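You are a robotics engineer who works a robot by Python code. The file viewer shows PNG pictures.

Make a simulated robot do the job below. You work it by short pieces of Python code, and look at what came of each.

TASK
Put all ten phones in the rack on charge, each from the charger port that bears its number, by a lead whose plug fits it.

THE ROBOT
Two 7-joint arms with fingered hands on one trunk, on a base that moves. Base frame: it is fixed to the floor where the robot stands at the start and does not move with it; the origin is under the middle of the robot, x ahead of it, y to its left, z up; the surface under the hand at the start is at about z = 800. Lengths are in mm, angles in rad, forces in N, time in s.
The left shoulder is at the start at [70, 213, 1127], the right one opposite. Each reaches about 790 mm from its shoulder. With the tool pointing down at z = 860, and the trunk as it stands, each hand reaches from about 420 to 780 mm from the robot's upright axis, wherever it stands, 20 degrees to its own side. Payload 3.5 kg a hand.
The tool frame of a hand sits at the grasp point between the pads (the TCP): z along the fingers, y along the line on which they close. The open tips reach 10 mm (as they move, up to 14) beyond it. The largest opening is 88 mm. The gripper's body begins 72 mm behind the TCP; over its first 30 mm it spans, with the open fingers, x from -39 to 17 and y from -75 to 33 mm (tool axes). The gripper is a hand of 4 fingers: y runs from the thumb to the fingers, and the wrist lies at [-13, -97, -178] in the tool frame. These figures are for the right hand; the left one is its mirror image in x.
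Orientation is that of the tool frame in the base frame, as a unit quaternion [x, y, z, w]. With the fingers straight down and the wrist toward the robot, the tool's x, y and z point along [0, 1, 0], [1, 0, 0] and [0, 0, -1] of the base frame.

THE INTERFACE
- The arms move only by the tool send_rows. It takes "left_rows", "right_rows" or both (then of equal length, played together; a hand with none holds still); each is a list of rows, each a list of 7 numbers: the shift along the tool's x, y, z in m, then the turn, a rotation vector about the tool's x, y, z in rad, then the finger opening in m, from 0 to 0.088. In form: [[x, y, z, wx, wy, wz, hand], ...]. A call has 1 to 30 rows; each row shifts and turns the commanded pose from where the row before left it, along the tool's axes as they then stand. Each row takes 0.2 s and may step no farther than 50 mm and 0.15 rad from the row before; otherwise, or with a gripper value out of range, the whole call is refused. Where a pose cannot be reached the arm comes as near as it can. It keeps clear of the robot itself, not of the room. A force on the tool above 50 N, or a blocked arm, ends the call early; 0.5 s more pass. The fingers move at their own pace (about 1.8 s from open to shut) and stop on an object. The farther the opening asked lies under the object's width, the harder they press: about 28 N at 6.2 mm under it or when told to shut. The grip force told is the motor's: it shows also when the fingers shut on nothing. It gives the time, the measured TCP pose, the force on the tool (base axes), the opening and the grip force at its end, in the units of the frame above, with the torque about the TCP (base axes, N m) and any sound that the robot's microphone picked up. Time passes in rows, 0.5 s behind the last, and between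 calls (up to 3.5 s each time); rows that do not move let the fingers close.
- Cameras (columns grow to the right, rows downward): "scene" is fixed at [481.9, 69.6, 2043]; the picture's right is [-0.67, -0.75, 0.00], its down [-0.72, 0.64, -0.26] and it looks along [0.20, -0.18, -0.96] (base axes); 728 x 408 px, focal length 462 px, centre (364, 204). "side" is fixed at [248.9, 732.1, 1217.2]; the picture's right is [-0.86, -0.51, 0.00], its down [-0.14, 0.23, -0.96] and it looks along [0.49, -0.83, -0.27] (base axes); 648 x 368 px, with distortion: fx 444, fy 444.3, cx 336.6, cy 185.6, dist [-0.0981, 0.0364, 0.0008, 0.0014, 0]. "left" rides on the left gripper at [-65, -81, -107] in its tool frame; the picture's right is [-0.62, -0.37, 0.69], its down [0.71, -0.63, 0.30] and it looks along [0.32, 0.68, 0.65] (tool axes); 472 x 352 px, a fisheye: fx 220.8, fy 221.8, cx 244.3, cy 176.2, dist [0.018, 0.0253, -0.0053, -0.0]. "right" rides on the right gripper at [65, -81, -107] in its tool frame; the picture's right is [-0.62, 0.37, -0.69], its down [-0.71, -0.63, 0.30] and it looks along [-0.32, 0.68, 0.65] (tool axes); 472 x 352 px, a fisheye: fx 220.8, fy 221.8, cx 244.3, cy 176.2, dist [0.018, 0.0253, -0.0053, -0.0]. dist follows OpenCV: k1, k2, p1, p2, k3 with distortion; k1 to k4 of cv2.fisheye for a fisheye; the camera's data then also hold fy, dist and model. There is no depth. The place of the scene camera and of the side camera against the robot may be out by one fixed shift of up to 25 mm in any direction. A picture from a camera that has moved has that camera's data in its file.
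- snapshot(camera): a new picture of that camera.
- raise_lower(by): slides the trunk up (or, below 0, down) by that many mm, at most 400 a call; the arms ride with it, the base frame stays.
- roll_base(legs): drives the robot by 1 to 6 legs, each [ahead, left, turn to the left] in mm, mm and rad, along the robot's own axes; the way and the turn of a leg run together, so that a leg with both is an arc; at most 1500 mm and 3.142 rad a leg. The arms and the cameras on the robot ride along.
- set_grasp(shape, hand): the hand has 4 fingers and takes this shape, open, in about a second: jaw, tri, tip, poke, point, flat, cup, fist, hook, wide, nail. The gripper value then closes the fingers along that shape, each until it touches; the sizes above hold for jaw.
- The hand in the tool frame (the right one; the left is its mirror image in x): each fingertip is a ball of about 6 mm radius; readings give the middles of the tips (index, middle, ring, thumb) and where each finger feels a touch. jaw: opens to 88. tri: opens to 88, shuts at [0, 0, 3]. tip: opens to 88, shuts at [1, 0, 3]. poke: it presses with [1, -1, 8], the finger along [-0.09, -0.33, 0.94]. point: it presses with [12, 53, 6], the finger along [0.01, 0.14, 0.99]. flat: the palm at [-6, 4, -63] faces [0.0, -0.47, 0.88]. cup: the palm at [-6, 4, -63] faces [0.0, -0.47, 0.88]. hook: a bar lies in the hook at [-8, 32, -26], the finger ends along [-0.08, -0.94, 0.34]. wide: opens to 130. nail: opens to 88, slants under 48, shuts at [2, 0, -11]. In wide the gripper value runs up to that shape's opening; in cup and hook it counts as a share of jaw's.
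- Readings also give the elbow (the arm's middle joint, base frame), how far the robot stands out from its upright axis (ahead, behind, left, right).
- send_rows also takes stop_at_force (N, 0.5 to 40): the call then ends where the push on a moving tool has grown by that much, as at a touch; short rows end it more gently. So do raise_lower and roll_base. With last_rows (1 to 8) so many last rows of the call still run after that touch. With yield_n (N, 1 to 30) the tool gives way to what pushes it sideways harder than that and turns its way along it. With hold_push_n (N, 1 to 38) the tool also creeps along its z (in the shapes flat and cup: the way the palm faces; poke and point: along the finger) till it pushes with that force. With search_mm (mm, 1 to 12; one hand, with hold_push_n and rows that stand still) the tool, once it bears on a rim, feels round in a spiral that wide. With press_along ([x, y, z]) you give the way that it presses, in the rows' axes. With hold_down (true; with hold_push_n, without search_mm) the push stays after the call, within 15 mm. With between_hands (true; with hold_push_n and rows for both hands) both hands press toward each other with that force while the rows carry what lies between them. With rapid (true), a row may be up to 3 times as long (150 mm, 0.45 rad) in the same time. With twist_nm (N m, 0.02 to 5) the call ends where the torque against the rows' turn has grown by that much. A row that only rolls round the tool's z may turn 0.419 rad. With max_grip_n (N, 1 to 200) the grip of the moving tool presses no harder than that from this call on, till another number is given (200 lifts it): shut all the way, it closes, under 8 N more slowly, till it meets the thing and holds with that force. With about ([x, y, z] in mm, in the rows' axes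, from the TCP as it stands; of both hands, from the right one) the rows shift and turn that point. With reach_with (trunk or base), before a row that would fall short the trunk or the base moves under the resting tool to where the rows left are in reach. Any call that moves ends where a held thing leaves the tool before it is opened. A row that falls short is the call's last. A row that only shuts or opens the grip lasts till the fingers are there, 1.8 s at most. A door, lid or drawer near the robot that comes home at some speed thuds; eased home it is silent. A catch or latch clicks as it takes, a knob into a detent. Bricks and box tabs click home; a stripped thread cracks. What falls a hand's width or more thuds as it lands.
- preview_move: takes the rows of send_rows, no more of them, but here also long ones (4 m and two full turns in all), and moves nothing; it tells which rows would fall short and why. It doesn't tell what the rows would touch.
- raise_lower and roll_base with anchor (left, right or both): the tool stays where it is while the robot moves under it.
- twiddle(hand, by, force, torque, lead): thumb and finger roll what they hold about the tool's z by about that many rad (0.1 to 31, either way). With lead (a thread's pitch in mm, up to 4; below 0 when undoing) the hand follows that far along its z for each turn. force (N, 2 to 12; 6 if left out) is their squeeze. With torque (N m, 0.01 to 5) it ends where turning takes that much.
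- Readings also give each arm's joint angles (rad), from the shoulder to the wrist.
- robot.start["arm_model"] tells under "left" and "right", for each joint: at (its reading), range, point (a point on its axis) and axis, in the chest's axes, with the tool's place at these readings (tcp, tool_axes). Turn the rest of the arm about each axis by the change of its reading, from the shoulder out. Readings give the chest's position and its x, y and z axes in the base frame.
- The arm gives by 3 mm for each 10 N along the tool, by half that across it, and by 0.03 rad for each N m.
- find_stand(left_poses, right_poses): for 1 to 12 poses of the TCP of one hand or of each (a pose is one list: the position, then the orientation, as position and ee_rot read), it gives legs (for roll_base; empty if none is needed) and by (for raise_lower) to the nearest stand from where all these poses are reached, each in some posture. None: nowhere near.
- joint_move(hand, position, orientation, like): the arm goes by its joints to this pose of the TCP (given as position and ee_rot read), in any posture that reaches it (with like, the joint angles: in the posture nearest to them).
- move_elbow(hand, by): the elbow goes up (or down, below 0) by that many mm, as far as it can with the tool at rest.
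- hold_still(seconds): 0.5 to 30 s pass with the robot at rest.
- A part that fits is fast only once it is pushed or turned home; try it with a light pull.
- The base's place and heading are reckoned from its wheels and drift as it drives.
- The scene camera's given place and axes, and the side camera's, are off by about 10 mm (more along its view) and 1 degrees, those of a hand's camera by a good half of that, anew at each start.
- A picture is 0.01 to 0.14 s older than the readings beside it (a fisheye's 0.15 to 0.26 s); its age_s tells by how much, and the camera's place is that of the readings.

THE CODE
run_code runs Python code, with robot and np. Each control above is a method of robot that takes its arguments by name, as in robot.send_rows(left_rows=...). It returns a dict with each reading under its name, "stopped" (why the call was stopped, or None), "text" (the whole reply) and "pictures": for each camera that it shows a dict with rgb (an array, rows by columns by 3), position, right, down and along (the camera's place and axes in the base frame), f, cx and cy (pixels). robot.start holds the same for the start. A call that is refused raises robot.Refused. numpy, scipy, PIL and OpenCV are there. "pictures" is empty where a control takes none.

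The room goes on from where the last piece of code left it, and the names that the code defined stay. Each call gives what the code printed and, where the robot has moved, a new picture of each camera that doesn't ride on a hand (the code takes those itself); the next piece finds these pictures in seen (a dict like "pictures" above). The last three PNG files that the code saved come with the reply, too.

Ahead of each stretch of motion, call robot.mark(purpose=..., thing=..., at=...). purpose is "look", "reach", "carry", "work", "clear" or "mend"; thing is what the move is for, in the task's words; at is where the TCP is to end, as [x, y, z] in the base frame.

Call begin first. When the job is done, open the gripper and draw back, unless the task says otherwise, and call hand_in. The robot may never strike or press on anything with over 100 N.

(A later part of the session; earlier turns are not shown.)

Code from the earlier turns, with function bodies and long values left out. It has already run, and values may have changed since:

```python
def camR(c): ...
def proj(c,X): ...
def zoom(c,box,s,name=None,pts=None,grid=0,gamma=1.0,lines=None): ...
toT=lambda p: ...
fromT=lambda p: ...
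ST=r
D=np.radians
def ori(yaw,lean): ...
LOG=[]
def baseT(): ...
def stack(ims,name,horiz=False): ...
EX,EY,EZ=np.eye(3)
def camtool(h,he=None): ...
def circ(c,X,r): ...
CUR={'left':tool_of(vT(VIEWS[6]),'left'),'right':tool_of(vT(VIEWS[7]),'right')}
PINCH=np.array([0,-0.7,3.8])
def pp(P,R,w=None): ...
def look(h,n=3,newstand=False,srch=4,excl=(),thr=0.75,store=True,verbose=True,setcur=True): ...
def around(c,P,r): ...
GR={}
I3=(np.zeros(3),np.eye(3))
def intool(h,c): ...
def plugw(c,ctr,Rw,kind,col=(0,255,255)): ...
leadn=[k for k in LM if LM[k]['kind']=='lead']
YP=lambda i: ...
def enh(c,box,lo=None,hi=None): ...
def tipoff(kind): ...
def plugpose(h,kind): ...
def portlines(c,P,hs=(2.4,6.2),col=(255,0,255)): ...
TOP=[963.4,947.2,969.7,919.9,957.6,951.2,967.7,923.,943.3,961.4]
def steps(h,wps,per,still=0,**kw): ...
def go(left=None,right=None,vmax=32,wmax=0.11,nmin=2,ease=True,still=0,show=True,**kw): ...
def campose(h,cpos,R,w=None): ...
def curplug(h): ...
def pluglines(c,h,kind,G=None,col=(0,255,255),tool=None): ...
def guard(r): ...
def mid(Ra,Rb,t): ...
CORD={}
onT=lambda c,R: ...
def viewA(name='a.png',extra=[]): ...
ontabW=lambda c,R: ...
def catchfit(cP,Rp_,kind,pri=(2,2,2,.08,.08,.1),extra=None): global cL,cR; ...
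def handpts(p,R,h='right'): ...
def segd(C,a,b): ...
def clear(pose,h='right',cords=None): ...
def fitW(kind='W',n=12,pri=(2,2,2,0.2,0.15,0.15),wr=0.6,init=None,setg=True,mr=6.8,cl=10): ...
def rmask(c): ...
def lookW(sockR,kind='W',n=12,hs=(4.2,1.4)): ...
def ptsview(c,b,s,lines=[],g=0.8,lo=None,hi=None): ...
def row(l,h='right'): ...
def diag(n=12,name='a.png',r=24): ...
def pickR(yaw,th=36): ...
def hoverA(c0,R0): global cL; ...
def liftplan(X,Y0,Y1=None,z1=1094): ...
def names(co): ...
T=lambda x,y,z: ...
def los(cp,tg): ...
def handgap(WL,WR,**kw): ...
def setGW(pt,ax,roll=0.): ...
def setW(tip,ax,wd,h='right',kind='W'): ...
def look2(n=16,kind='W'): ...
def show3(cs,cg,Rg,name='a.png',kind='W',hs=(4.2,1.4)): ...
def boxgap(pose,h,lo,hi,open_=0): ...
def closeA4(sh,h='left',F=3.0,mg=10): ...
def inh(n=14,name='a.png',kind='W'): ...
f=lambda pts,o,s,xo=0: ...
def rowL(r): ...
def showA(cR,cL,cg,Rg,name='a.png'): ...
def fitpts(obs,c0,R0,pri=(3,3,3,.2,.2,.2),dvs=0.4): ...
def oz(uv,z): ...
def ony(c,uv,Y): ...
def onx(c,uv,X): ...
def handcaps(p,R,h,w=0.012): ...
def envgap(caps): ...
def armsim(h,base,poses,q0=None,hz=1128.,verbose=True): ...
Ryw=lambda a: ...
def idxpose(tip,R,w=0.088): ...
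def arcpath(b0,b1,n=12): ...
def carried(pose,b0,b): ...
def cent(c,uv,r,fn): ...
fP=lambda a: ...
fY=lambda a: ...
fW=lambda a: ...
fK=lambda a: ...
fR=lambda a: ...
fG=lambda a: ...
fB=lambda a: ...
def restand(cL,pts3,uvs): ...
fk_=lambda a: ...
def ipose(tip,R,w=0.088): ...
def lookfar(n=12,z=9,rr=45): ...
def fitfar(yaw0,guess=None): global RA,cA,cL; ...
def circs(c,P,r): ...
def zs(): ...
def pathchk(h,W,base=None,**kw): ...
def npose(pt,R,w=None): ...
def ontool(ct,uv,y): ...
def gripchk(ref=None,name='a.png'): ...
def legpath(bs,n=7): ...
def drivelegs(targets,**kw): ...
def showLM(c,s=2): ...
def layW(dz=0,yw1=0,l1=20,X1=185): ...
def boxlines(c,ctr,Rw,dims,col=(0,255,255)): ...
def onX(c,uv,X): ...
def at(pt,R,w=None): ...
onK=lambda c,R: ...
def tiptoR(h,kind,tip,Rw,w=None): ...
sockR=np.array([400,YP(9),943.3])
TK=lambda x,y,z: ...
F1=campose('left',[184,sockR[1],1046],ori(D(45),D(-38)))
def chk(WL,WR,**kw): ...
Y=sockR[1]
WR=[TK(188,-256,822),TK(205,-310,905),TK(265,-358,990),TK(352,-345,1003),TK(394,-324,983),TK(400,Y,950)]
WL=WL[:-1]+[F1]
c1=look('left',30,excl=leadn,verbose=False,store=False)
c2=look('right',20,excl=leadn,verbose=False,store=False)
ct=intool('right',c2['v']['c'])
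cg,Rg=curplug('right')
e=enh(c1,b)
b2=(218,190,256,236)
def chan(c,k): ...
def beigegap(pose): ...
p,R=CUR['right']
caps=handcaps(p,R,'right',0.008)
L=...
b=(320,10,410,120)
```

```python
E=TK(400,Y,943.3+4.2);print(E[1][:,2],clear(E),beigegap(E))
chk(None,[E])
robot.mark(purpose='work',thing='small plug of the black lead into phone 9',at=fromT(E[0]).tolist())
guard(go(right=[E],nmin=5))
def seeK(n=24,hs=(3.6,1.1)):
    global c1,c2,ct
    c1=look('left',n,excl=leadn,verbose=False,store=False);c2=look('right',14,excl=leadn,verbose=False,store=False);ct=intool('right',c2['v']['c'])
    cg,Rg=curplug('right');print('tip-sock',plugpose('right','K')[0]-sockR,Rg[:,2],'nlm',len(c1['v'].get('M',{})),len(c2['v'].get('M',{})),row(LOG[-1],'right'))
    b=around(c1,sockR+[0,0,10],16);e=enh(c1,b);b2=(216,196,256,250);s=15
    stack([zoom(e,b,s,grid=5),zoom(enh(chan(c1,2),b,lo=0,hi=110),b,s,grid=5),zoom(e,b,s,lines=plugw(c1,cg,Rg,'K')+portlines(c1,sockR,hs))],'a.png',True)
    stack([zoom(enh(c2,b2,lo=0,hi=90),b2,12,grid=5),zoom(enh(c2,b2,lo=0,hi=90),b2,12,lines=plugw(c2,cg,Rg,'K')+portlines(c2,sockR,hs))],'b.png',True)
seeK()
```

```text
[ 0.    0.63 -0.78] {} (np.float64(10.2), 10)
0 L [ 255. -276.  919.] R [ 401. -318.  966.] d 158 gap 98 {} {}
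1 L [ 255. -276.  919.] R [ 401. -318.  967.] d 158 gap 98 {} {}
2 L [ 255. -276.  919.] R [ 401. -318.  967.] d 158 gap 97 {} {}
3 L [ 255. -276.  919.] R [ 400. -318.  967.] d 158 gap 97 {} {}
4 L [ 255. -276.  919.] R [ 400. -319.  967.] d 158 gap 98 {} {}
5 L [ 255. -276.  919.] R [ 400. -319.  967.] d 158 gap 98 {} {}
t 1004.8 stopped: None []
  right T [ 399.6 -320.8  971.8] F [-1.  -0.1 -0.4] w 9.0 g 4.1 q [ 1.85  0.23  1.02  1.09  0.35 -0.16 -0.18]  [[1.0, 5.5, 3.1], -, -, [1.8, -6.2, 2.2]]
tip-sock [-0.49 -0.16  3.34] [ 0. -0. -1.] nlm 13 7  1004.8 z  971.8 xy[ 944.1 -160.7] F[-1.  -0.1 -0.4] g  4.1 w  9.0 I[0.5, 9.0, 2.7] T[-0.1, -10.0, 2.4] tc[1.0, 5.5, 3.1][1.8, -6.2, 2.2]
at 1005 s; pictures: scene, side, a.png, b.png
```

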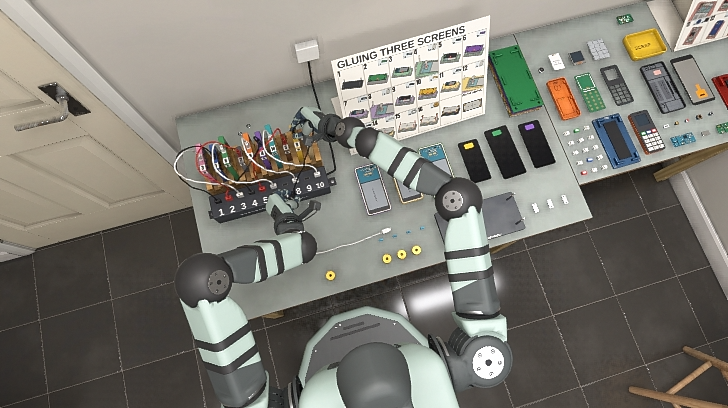

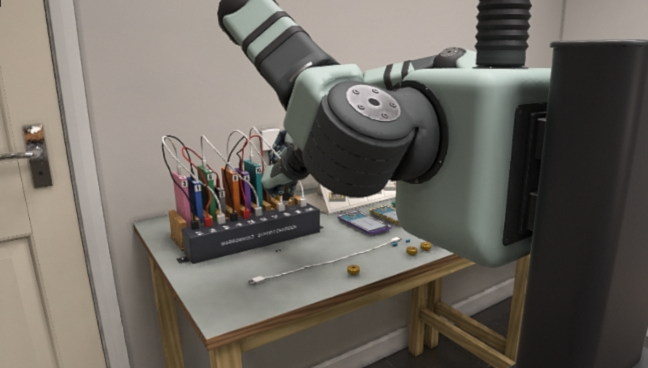

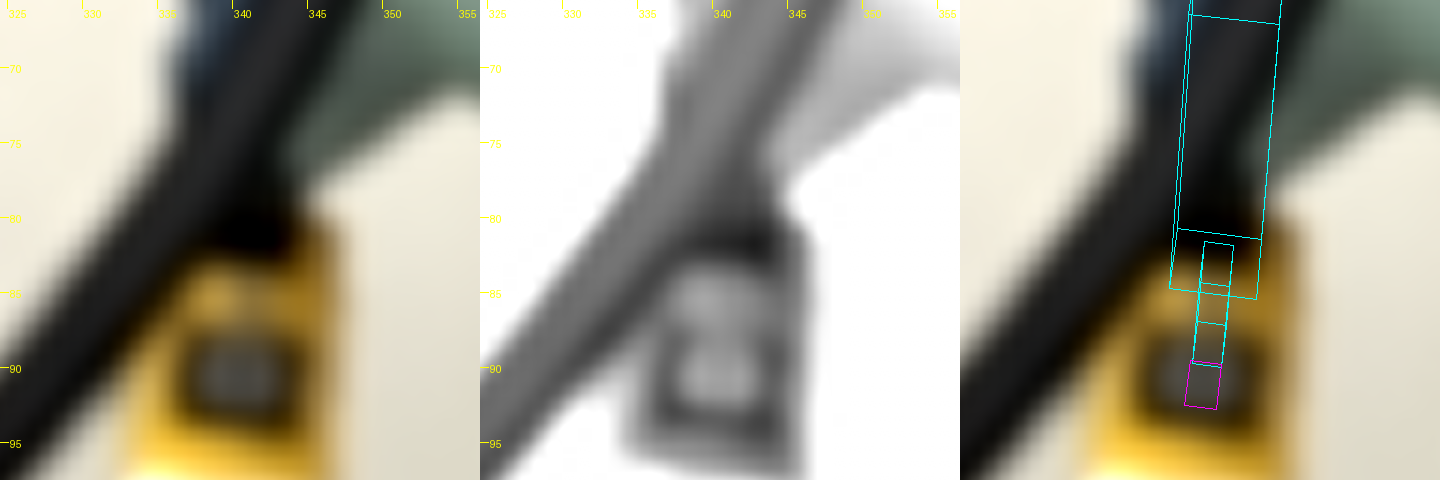

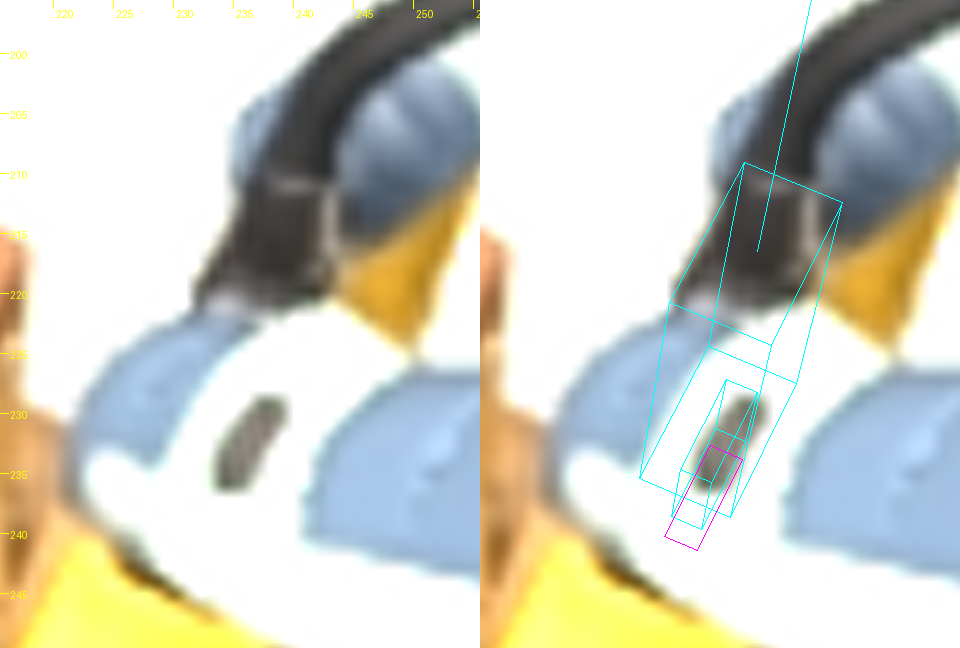

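```python
def boxd(P,lo,hi): return np.linalg.norm(np.maximum(np.maximum(np.array(lo)-P,P-np.array(hi)),0),axis=1)
PH={j:([362,YP(j)-5.6,800],[438,YP(j)+5.6,TOP[j-1]]) for j in range(1,11)}
def losall(cp,tg,skip=(),hand='right'):
    P=np.linspace(tg,cp,80)[2:];out={}
    for j,(lo,hi) in PH.items():
        if j not in skip: out['ph%d'%j]=boxd(P,lo,hi).min()
    for k,C in CORD.items(): out['c%s'%k]=segd(C,np.array(cp,float),np.array(tg,float)).min()-2
    out['hand']=min((segd(P,a,b)-r).min() for a,b,r in handcaps(*CUR[hand],hand,0.008))
    k=min(out,key=out.get);return round(float(out[k]),1),k
res=[]
for cx in(200,230,255):
  for dy in(-150,-128,-100,-80,80,100,128,150):
    for cz in(1000,1020,1045):
      cp=np.array([cx,Y+dy,cz],float);l=[losall(cp,sockR+[0,0,z],skip=(9,)) for z in(0,5,10)]
      d=sockR-cp;res.append((cx,dy,cz,l,round(abs(np.degrees(np.arctan2(d[1],d[0])))),round(np.linalg.norm(d))))
for r_ in res:
    if min(x[0] for x in r_[3])>2.5: print(r_)
```

```text
(200, -100, 1000, [(4.8, 'ph10'), (4.8, 'ph10'), (5.0, 'ph10')], 27, 231)
(200, -100, 1020, [(4.8, 'ph10'), (5.0, 'ph10'), (4.7, 'hand')], 27, 236)
(200, -100, 1045, [(5.4, 'ph10'), (7.5, 'ph10'), (3.6, 'hand')], 27, 246)
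(200, -80, 1000, [(8.6, 'ph10'), (8.6, 'ph10'), (5.2, 'hand')], 22, 223)
(200, -80, 1020, [(8.6, 'ph10'), (8.5, 'hand'), (4.3, 'hand')], 22, 229)
(200, -80, 1045, [(8.9, 'ph10'), (7.1, 'hand'), (3.0, 'hand')], 22, 238)
(200, 80, 1000, [(14.1, 'hand'), (9.7, 'hand'), (5.2, 'hand')], 22, 223)
(200, 80, 1020, [(11.5, 'c10'), (8.5, 'hand'), (4.3, 'hand')], 22, 229)
(200, 100, 1000, [(8.8, 'c8'), (10.0, 'hand'), (5.6, 'hand')], 27, 231)
(200, 100, 1020, [(13.3, 'hand'), (9.0, 'hand'), (4.7, 'hand')], 27, 236)
(200, 100, 1045, [(11.7, 'hand'), (7.6, 'hand'), (3.6, 'hand')], 27, 246)
(200, 128, 1045, [(6.8, 'c8'), (7.8, 'c8'), (4.3, 'hand')], 33, 258)
(200, 150, 1000, [(6.4, 'c8'), (5.4, 'c8'), (4.4, 'c8')], 37, 256)
(230, -100, 1045, [(4.8, 'ph10'), (7.2, 'hand'), (3.3, 'hand')], 30, 222)
(230, -80, 1000, [(5.9, 'ph10'), (5.9, 'ph10'), (5.1, 'hand')], 25, 196)
(230, -80, 1020, [(5.9, 'ph10'), (7.0, 'ph10'), (4.0, 'hand')], 25, 203)
(230, 80, 1000, [(13.7, 'c8'), (9.5, 'hand'), (5.1, 'hand')], 25, 196)
(230, 80, 1020, [(12.3, 'hand'), (8.1, 'hand'), (4.0, 'hand')], 25, 203)
(230, 80, 1045, [(6.0, 'c10'), (4.5, 'c10'), (2.6, 'hand')], 25, 214)
(230, 100, 1000, [(4.0, 'c8'), (4.9, 'c8'), (5.6, 'hand')], 30, 205)
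(230, 100, 1020, [(8.9, 'c8'), (8.7, 'hand'), (4.6, 'hand')], 30, 212)
(230, 100, 1045, [(11.1, 'hand'), (7.2, 'hand'), (3.3, 'hand')], 30, 222)
(230, 128, 1000, [(4.9, 'c8'), (4.0, 'c8'), (3.2, 'c8')], 37, 220)
(230, 150, 1000, [(13.9, 'c8'), (11.0, 'hand'), (6.8, 'hand')], 41, 234)
(230, 150, 1020, [(10.2, 'c8'), (9.3, 'c8'), (6.0, 'hand')], 41, 239)
(230, 150, 1045, [(4.7, 'c8'), (3.7, 'c8'), (2.6, 'c8')], 41, 248)
(255, -100, 1045, [(4.8, 'ph10'), (6.2, 'hand'), (2.7, 'hand')], 35, 203)
(255, -80, 1000, [(3.2, 'ph10'), (3.2, 'ph10'), (5.1, 'hand')], 29, 175)
(255, -80, 1020, [(3.9, 'ph10'), (6.5, 'ph10'), (3.8, 'hand')], 29, 183)
(255, 80, 1000, [(9.5, 'c8'), (9.2, 'hand'), (5.1, 'hand')], 29, 175)
(255, 80, 1020, [(11.7, 'hand'), (7.7, 'hand'), (3.8, 'hand')], 29, 183)
(255, 100, 1020, [(3.5, 'c8'), (4.2, 'c8'), (4.6, 'hand')], 35, 192)
(255, 100, 1045, [(10.6, 'hand'), (6.9, 'hand'), (3.3, 'hand')], 35, 203)
(255, 128, 1000, [(12.2, 'c8'), (10.6, 'hand'), (6.4, 'hand')], 41, 202)
(255, 128, 1020, [(7.5, 'c8'), (6.8, 'c8'), (5.6, 'hand')], 41, 208)
(255, 150, 1000, [(10.5, 'ph7'), (10.5, 'ph7'), (7.0, 'hand')], 46, 216)
(255, 150, 1020, [(10.5, 'ph7'), (10.2, 'hand'), (6.2, 'hand')], 46, 222)
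(255, 150, 1045, [(10.9, 'c8'), (8.9, 'hand'), (5.2, 'hand')], 46, 232)
at 1005 s; pictures: none, as the robot has not moved
```

```python
def armcaps(h):
    p,R=CUR[h];s=1 if h=='right' else -1;w=p+R@np.array([-13*s,-97,-178]);e=toT(ST[h+'_elbow']);return [(e,w,46)]
def evalcam(cp,R,h='left'):
    P_=campose(h,cp,R);caps=handcaps(P_[0],P_[1],h,0.012);o='right' if h=='left' else 'left'
    g=min((segd(np.linspace(a,b,6),a2,b2)-r1-r2).min() for a,b,r1 in caps for a2,b2,r2 in armcaps(o)+handcaps(*CUR[o],o,0.008))
    c=dict(c1);ctl=camtool(h);Rc=R@camR(ctl);c['position']=np.array(cp,float);c['right'],c['down'],c['along']=Rc.T
    og,Rg=GR[h];tip=P_[0]+R@(og+Rg[:,2]*tipoff('A'))
    oo,q=armsim(h,baseT(),[(CUR[h][0]+(P_[0]-CUR[h][0])*t,mid(CUR[h][1],R,t)) for t in(0.3,0.6,1)],verbose=False)
    return dict(pinch=(P_[0]+R@PINCH).round(),tip=tip.round(),gap=int(g),uv=proj(c,sockR)[0].round(),cords=clear(P_,h),err=oo[:,0].max().round(1),mg=oo[-1,1].round(2),los=[losall(np.array(cp,float),sockR+[0,0,z],skip=(9,))[0] for z in(0,6)])
print(armcaps('right'))
for cp,yw,l in[((205,Y-100,1028),48,-38),((205,Y-100,1028),48,-48),((212,Y-104,1035),48,-42),((200,Y-108,1030),50,-42)]:
    print(cp,yw,l,evalcam(cp,ori(D(yw),D(l))))
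```

```text
[(array([  65.18, -596.05, 1192.7 ]), array([ 303.4 , -443.59, 1099.47]), 46)]
(205, np.float64(-419.96999999999997), 1028) 48 -38 {'pinch': array([ 274., -369.,  901.]), 'tip': array([ 270., -366.,  879.]), 'gap': 44, 'uv': array([254.,  75.]), 'cords': {}, 'err': np.float64(0.0), 'mg': np.float64(0.24), 'los': [4.4, 5.8]}
(205, np.float64(-419.96999999999997), 1028) 48 -48 {'pinch': array([ 290., -384.,  906.]), 'tip': array([ 289., -383.,  884.]), 'gap': 46, 'uv': array([242.,  90.]), 'cords': {10: (12, 4, [310, -347, 918])}, 'err': np.float64(0.0), 'mg': np.float64(0.29), 'los': [4.4, 5.8]}
(212, np.float64(-423.96999999999997), 1035) 48 -42 {'pinch': array([ 287., -379.,  910.]), 'tip': array([ 285., -377.,  887.]), 'gap': 35, 'uv': array([244.,  90.]), 'cords': {10: (13, 4, [311, -345, 923])}, 'err': np.float64(0.0), 'mg': np.float64(0.26), 'los': [3.4, 6.2]}
(200, np.float64(-427.96999999999997), 1030) 50 -42 {'pinch': array([ 274., -381.,  905.]), 'tip': array([ 271., -379.,  882.]), 'gap': 43, 'uv': array([252.,  80.]), 'cords': {}, 'err': np.float64(0.0), 'mg': np.float64(0.19), 'los': [3.6, 5.0]}
at 1005 s; pictures: none, as the robot has not moved
```

```python
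F2=campose('left',(205,Y-100,1030),ori(D(48),D(-41)))
c1f=c1
robot.mark(purpose='look',thing='small plug over the socket of phone 9',at=fromT(F2[0]).tolist())
guard(go(left=[F2]))
seeK()
```

```text
t 1006.8 stopped: None []
  left T [ 279.9 -367.7  908.7] F [ 0.9  0.2 -0.2] w 7.9 g 6.3 q [ 2.04 -0.2   0.86  1.67  1.1   0.46  1.39]  [[-1.3, 6.8, 4.0], -, -, [-0.5, -8.8, 3.3]]
tip-sock [-0.2  -0.33  3.39] [ 0.  0. -1.] nlm 7 8  1006.8 z  972.0 xy[ 944.  -161.2] F[ 0.2  0.  -0.6] g  3.8 w  9.0 I[0.5, 9.0, 2.7] T[-0.1, -10.0, 2.4] tc[0.9, 5.0, 3.2][0.9, -5.8, 2.4]
at 1007 s; pictures: scene, side, a.png, b.png
```

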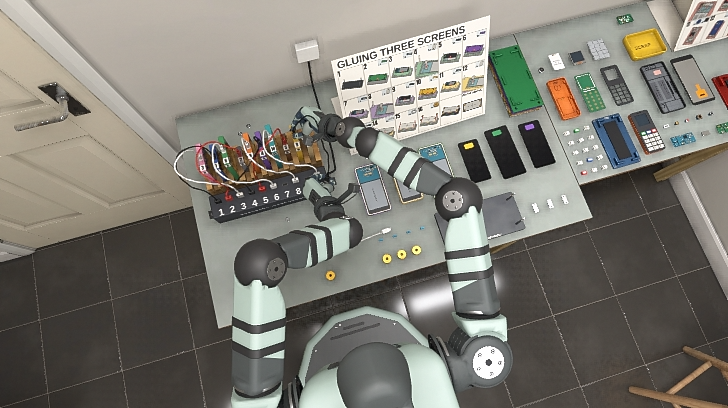

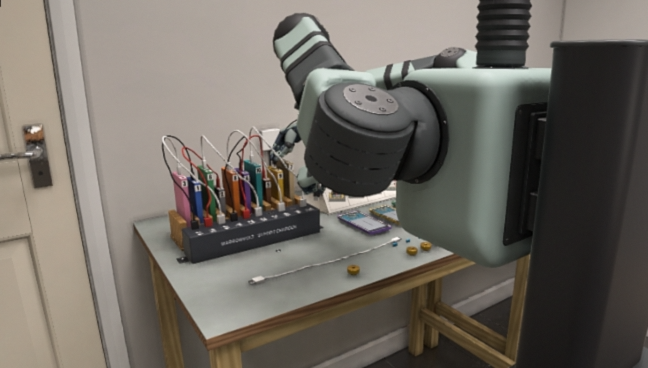

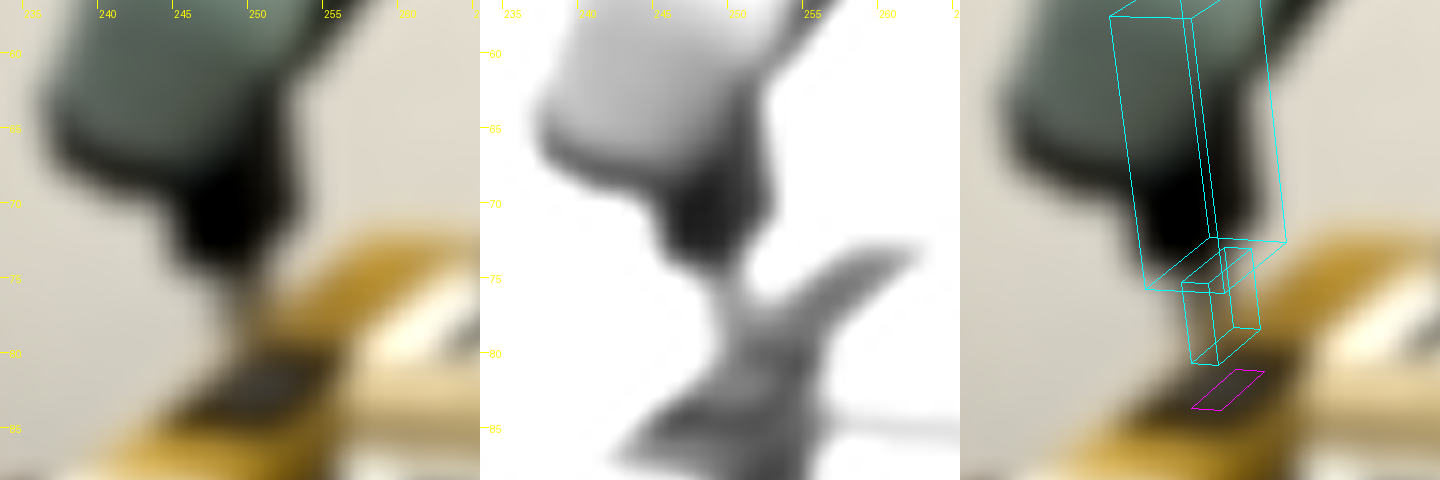

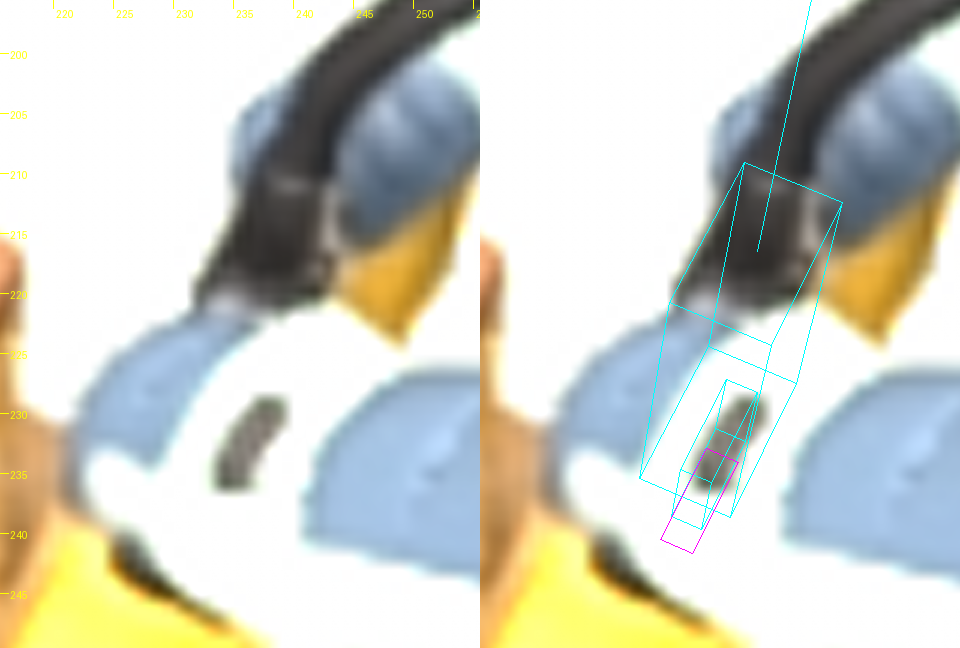

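```python
def rect(c,ctr,hx,hy,col=(255,0,255)):
    P=np.array([[-hx,-hy,0],[hx,-hy,0],[hx,hy,0],[-hx,hy,0],[-hx,-hy,0]])+ctr;return [([tuple(x) for x in proj(c,P)],col)]
def shifted(c,du): o=dict(c);o['cx']=c['cx']+du[0];o['cy']=c['cy']+du[1];return o
def show2(items,name='a.png',r=15,s=17):
    ims=[]
    for c,du,tip,ax in items:
        cs_=shifted(c,du);ax=np.array(ax,float);ax/=np.linalg.norm(ax);y=EX-ax*(ax@EX);y/=np.linalg.norm(y);Rw=np.array([np.cross(y,ax),y,ax]).T;cg=sockR+tip-ax*tipoff('K')
        b=around(c,sockR+[0,0,6],r);e=enh(c,b)
        L=plugw(cs_,cg,Rw,'K')+rect(cs_,sockR,8.3,4.3)+rect(cs_,sockR,3.6,1.1)+rect(cs_,sockR,37,5.6,(0,255,0))
        ims.append(stack([zoom(e,b,s,grid=5,gamma=0.8),zoom(e,b,s,gamma=0.8,lines=L)],None))
    stack(ims,name,True)
c1d=c1
show2([(c1f,(-0.3,0),(0,-0.3,5.2),(0,0,-1)),(c1d,(-0.9,-0.1),(0,-0.3,5.0),(0,0,-1))])
```

```text
at 1007 s; pictures: a.png
```

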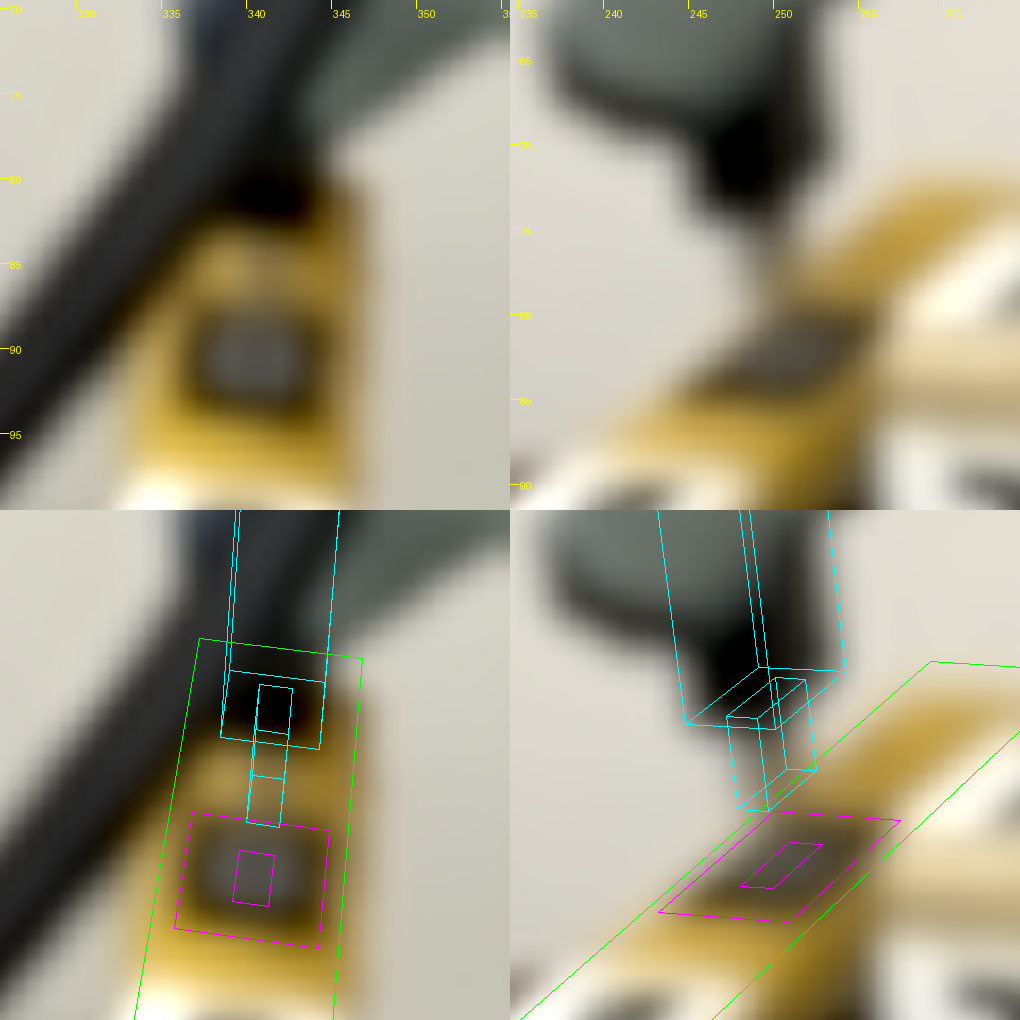

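```python
setW(sockR+[-0.2,-0.15,5.2],(0,0,-1),EX,'right','K');print(GR['right'][0],GR['right'][1][:,2])
robot.mark(purpose='work',thing='small plug of the black lead into phone 9',at=fromT(TK(400,Y,943.3-6)[0]).tolist())
r=steps('right',[TK(400,Y,943.3+1.2),TK(400,Y,943.3-3.5)],[2,6],stop_at_force=2.5)
guard(r);seeK()
```

```text
[-1.96 -0.78  5.  ] [-0.63 -0.    0.78]
t 1008.7 stopped stopped in row 7 (right hand): the force [] cmd [ 0.2   0.15 -8.7 ] read [ 0.13  0.41 -7.8 ] F [ 0.59 -0.26  1.4 ] g 4.5 right_touch: [[1.0, 4.3, 2.9], -, -, [0.4, -6.8, 1.7]]
tip-sock [ 0.59 -0.69 -1.66] [-0.  0. -1.] nlm 6 7  1008.7 z  964.2 xy[ 944.3 -160.9] F[ 0.6 -0.3  1.4] g  4.5 w  8.4 I[0.7, 7.6, 3.4] T[-0.5, -9.9, 1.8] tc[1.0, 4.3, 2.9][0.4, -6.8, 1.7]
at 1009 s; pictures: scene, side, a.png, b.png
```

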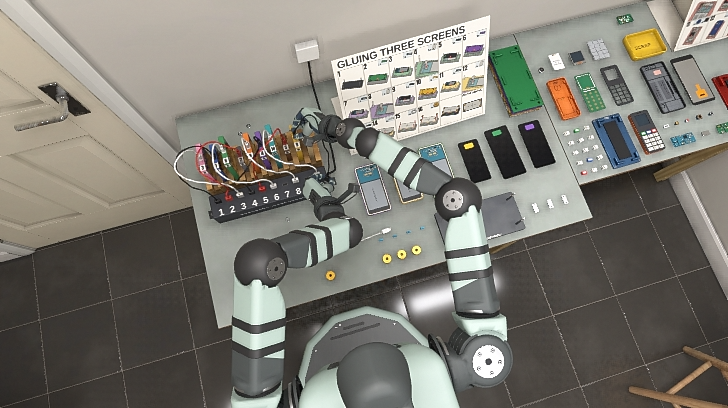

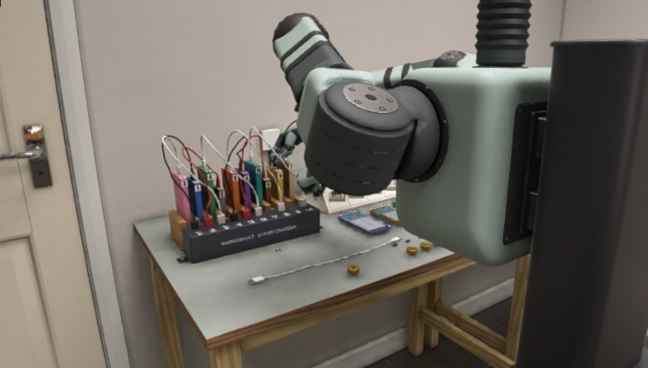

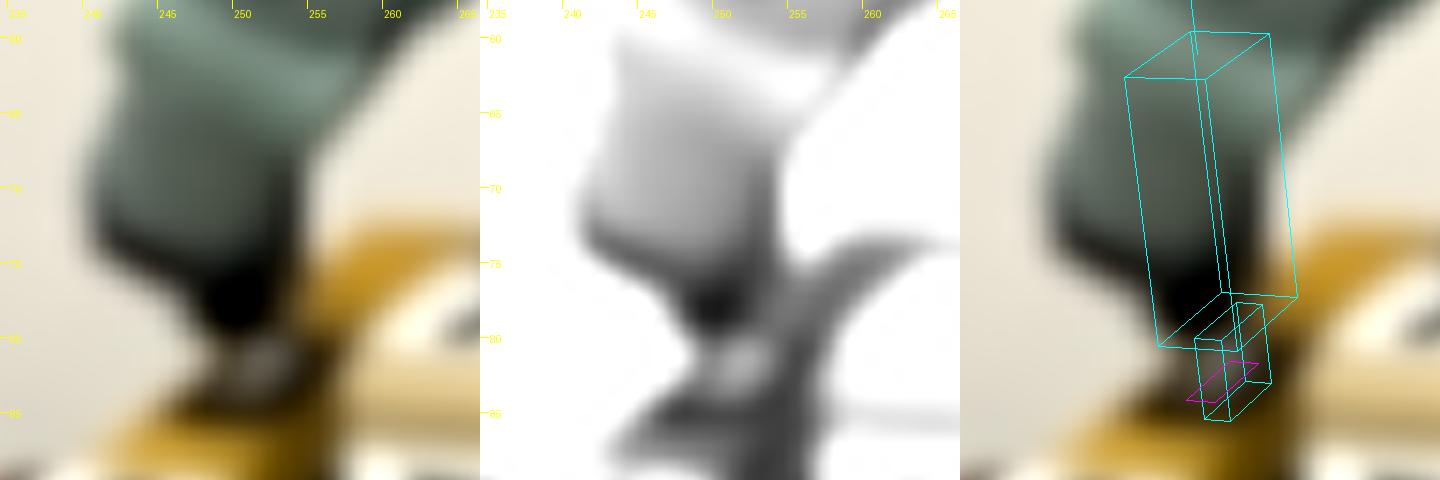

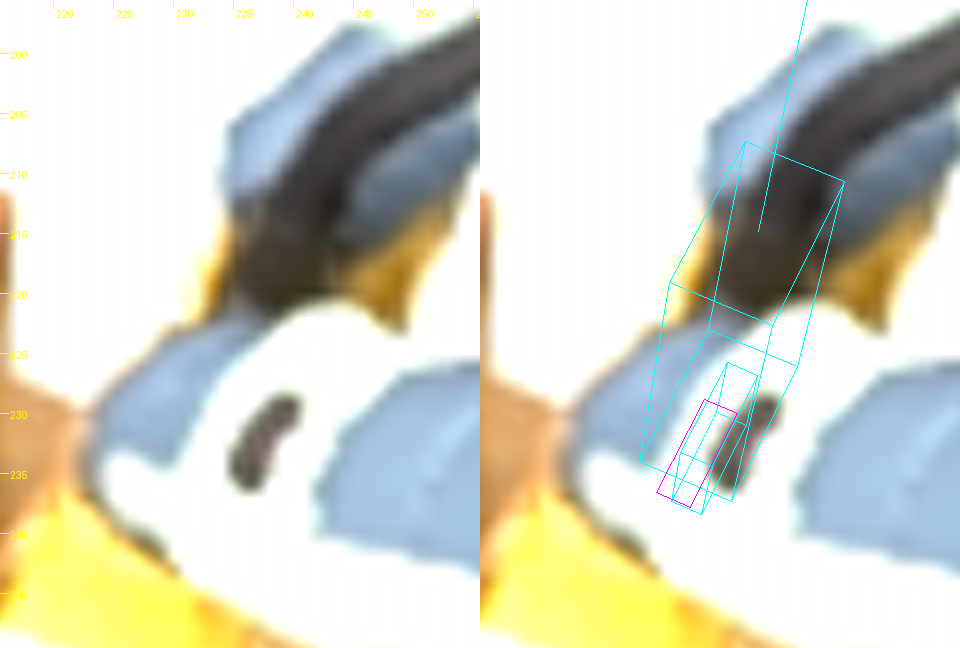

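```python
c1t=c1;c2t=c2
b=around(c1t,sockR+[0,0,8],17);b2=(222,198,254,232)
stack([zoom(enh(c1d,b),b,16,grid=5,gamma=0.6),zoom(enh(c1t,b),b,16,grid=5,gamma=0.6),zoom(enh(c2t,b2,lo=0,hi=60),b2,17,grid=5)],'a.png',True)
show2([(c1t,(-0.5,0),(0.8,0,-0.3),(0.2,0,-1)),(c1t,(-0.5,0),(0,-0.5,-0.5),(0,0,-1))],name='b.png')
for l in LOG[-4:]: print(row(l,'right'))
print(ST['right_torque'] if 'right_torque' in ST else [k for k in ST if k.startswith('right')])
```

```text
1003.3 z  971.1 xy[ 947.9 -160. ] F[0.3 0.5 0.2] g  5.5 w  6.9 I[0.5, 9.0, 2.7] T[-0.7, -10.5, 3.5] tc[1.1, 5.2, 3.3][0.5, -5.7, 3.5]
 1004.8 z  971.8 xy[ 944.1 -160.7] F[-1.  -0.1 -0.4] g  4.1 w  9.0 I[0.5, 9.0, 2.7] T[-0.1, -10.0, 2.4] tc[1.0, 5.5, 3.1][1.8, -6.2, 2.2]
 1006.8 z  972.0 xy[ 944.  -161.2] F[ 0.2  0.  -0.6] g  3.8 w  9.0 I[0.5, 9.0, 2.7] T[-0.1, -10.0, 2.4] tc[0.9, 5.0, 3.2][0.9, -5.8, 2.4]
 1008.7 z  964.2 xy[ 944.3 -160.9] F[ 0.6 -0.3  1.4] g  4.5 w  8.4 I[0.7, 7.6, 3.4] T[-0.5, -9.9, 1.8] tc[1.0, 4.3, 2.9][0.4, -6.8, 1.7]
['right_position', 'right_ee_rot', 'right_contact_force', 'right_wrist_torque', 'right_width', 'right_grip_force', 'right_shape', 'right_fingertips', 'right_touch', 'right_joint angles', 'right_elbow', "right joints allow a turn about the tool's z of"]
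at 1009 s; pictures: a.png, b.png
```

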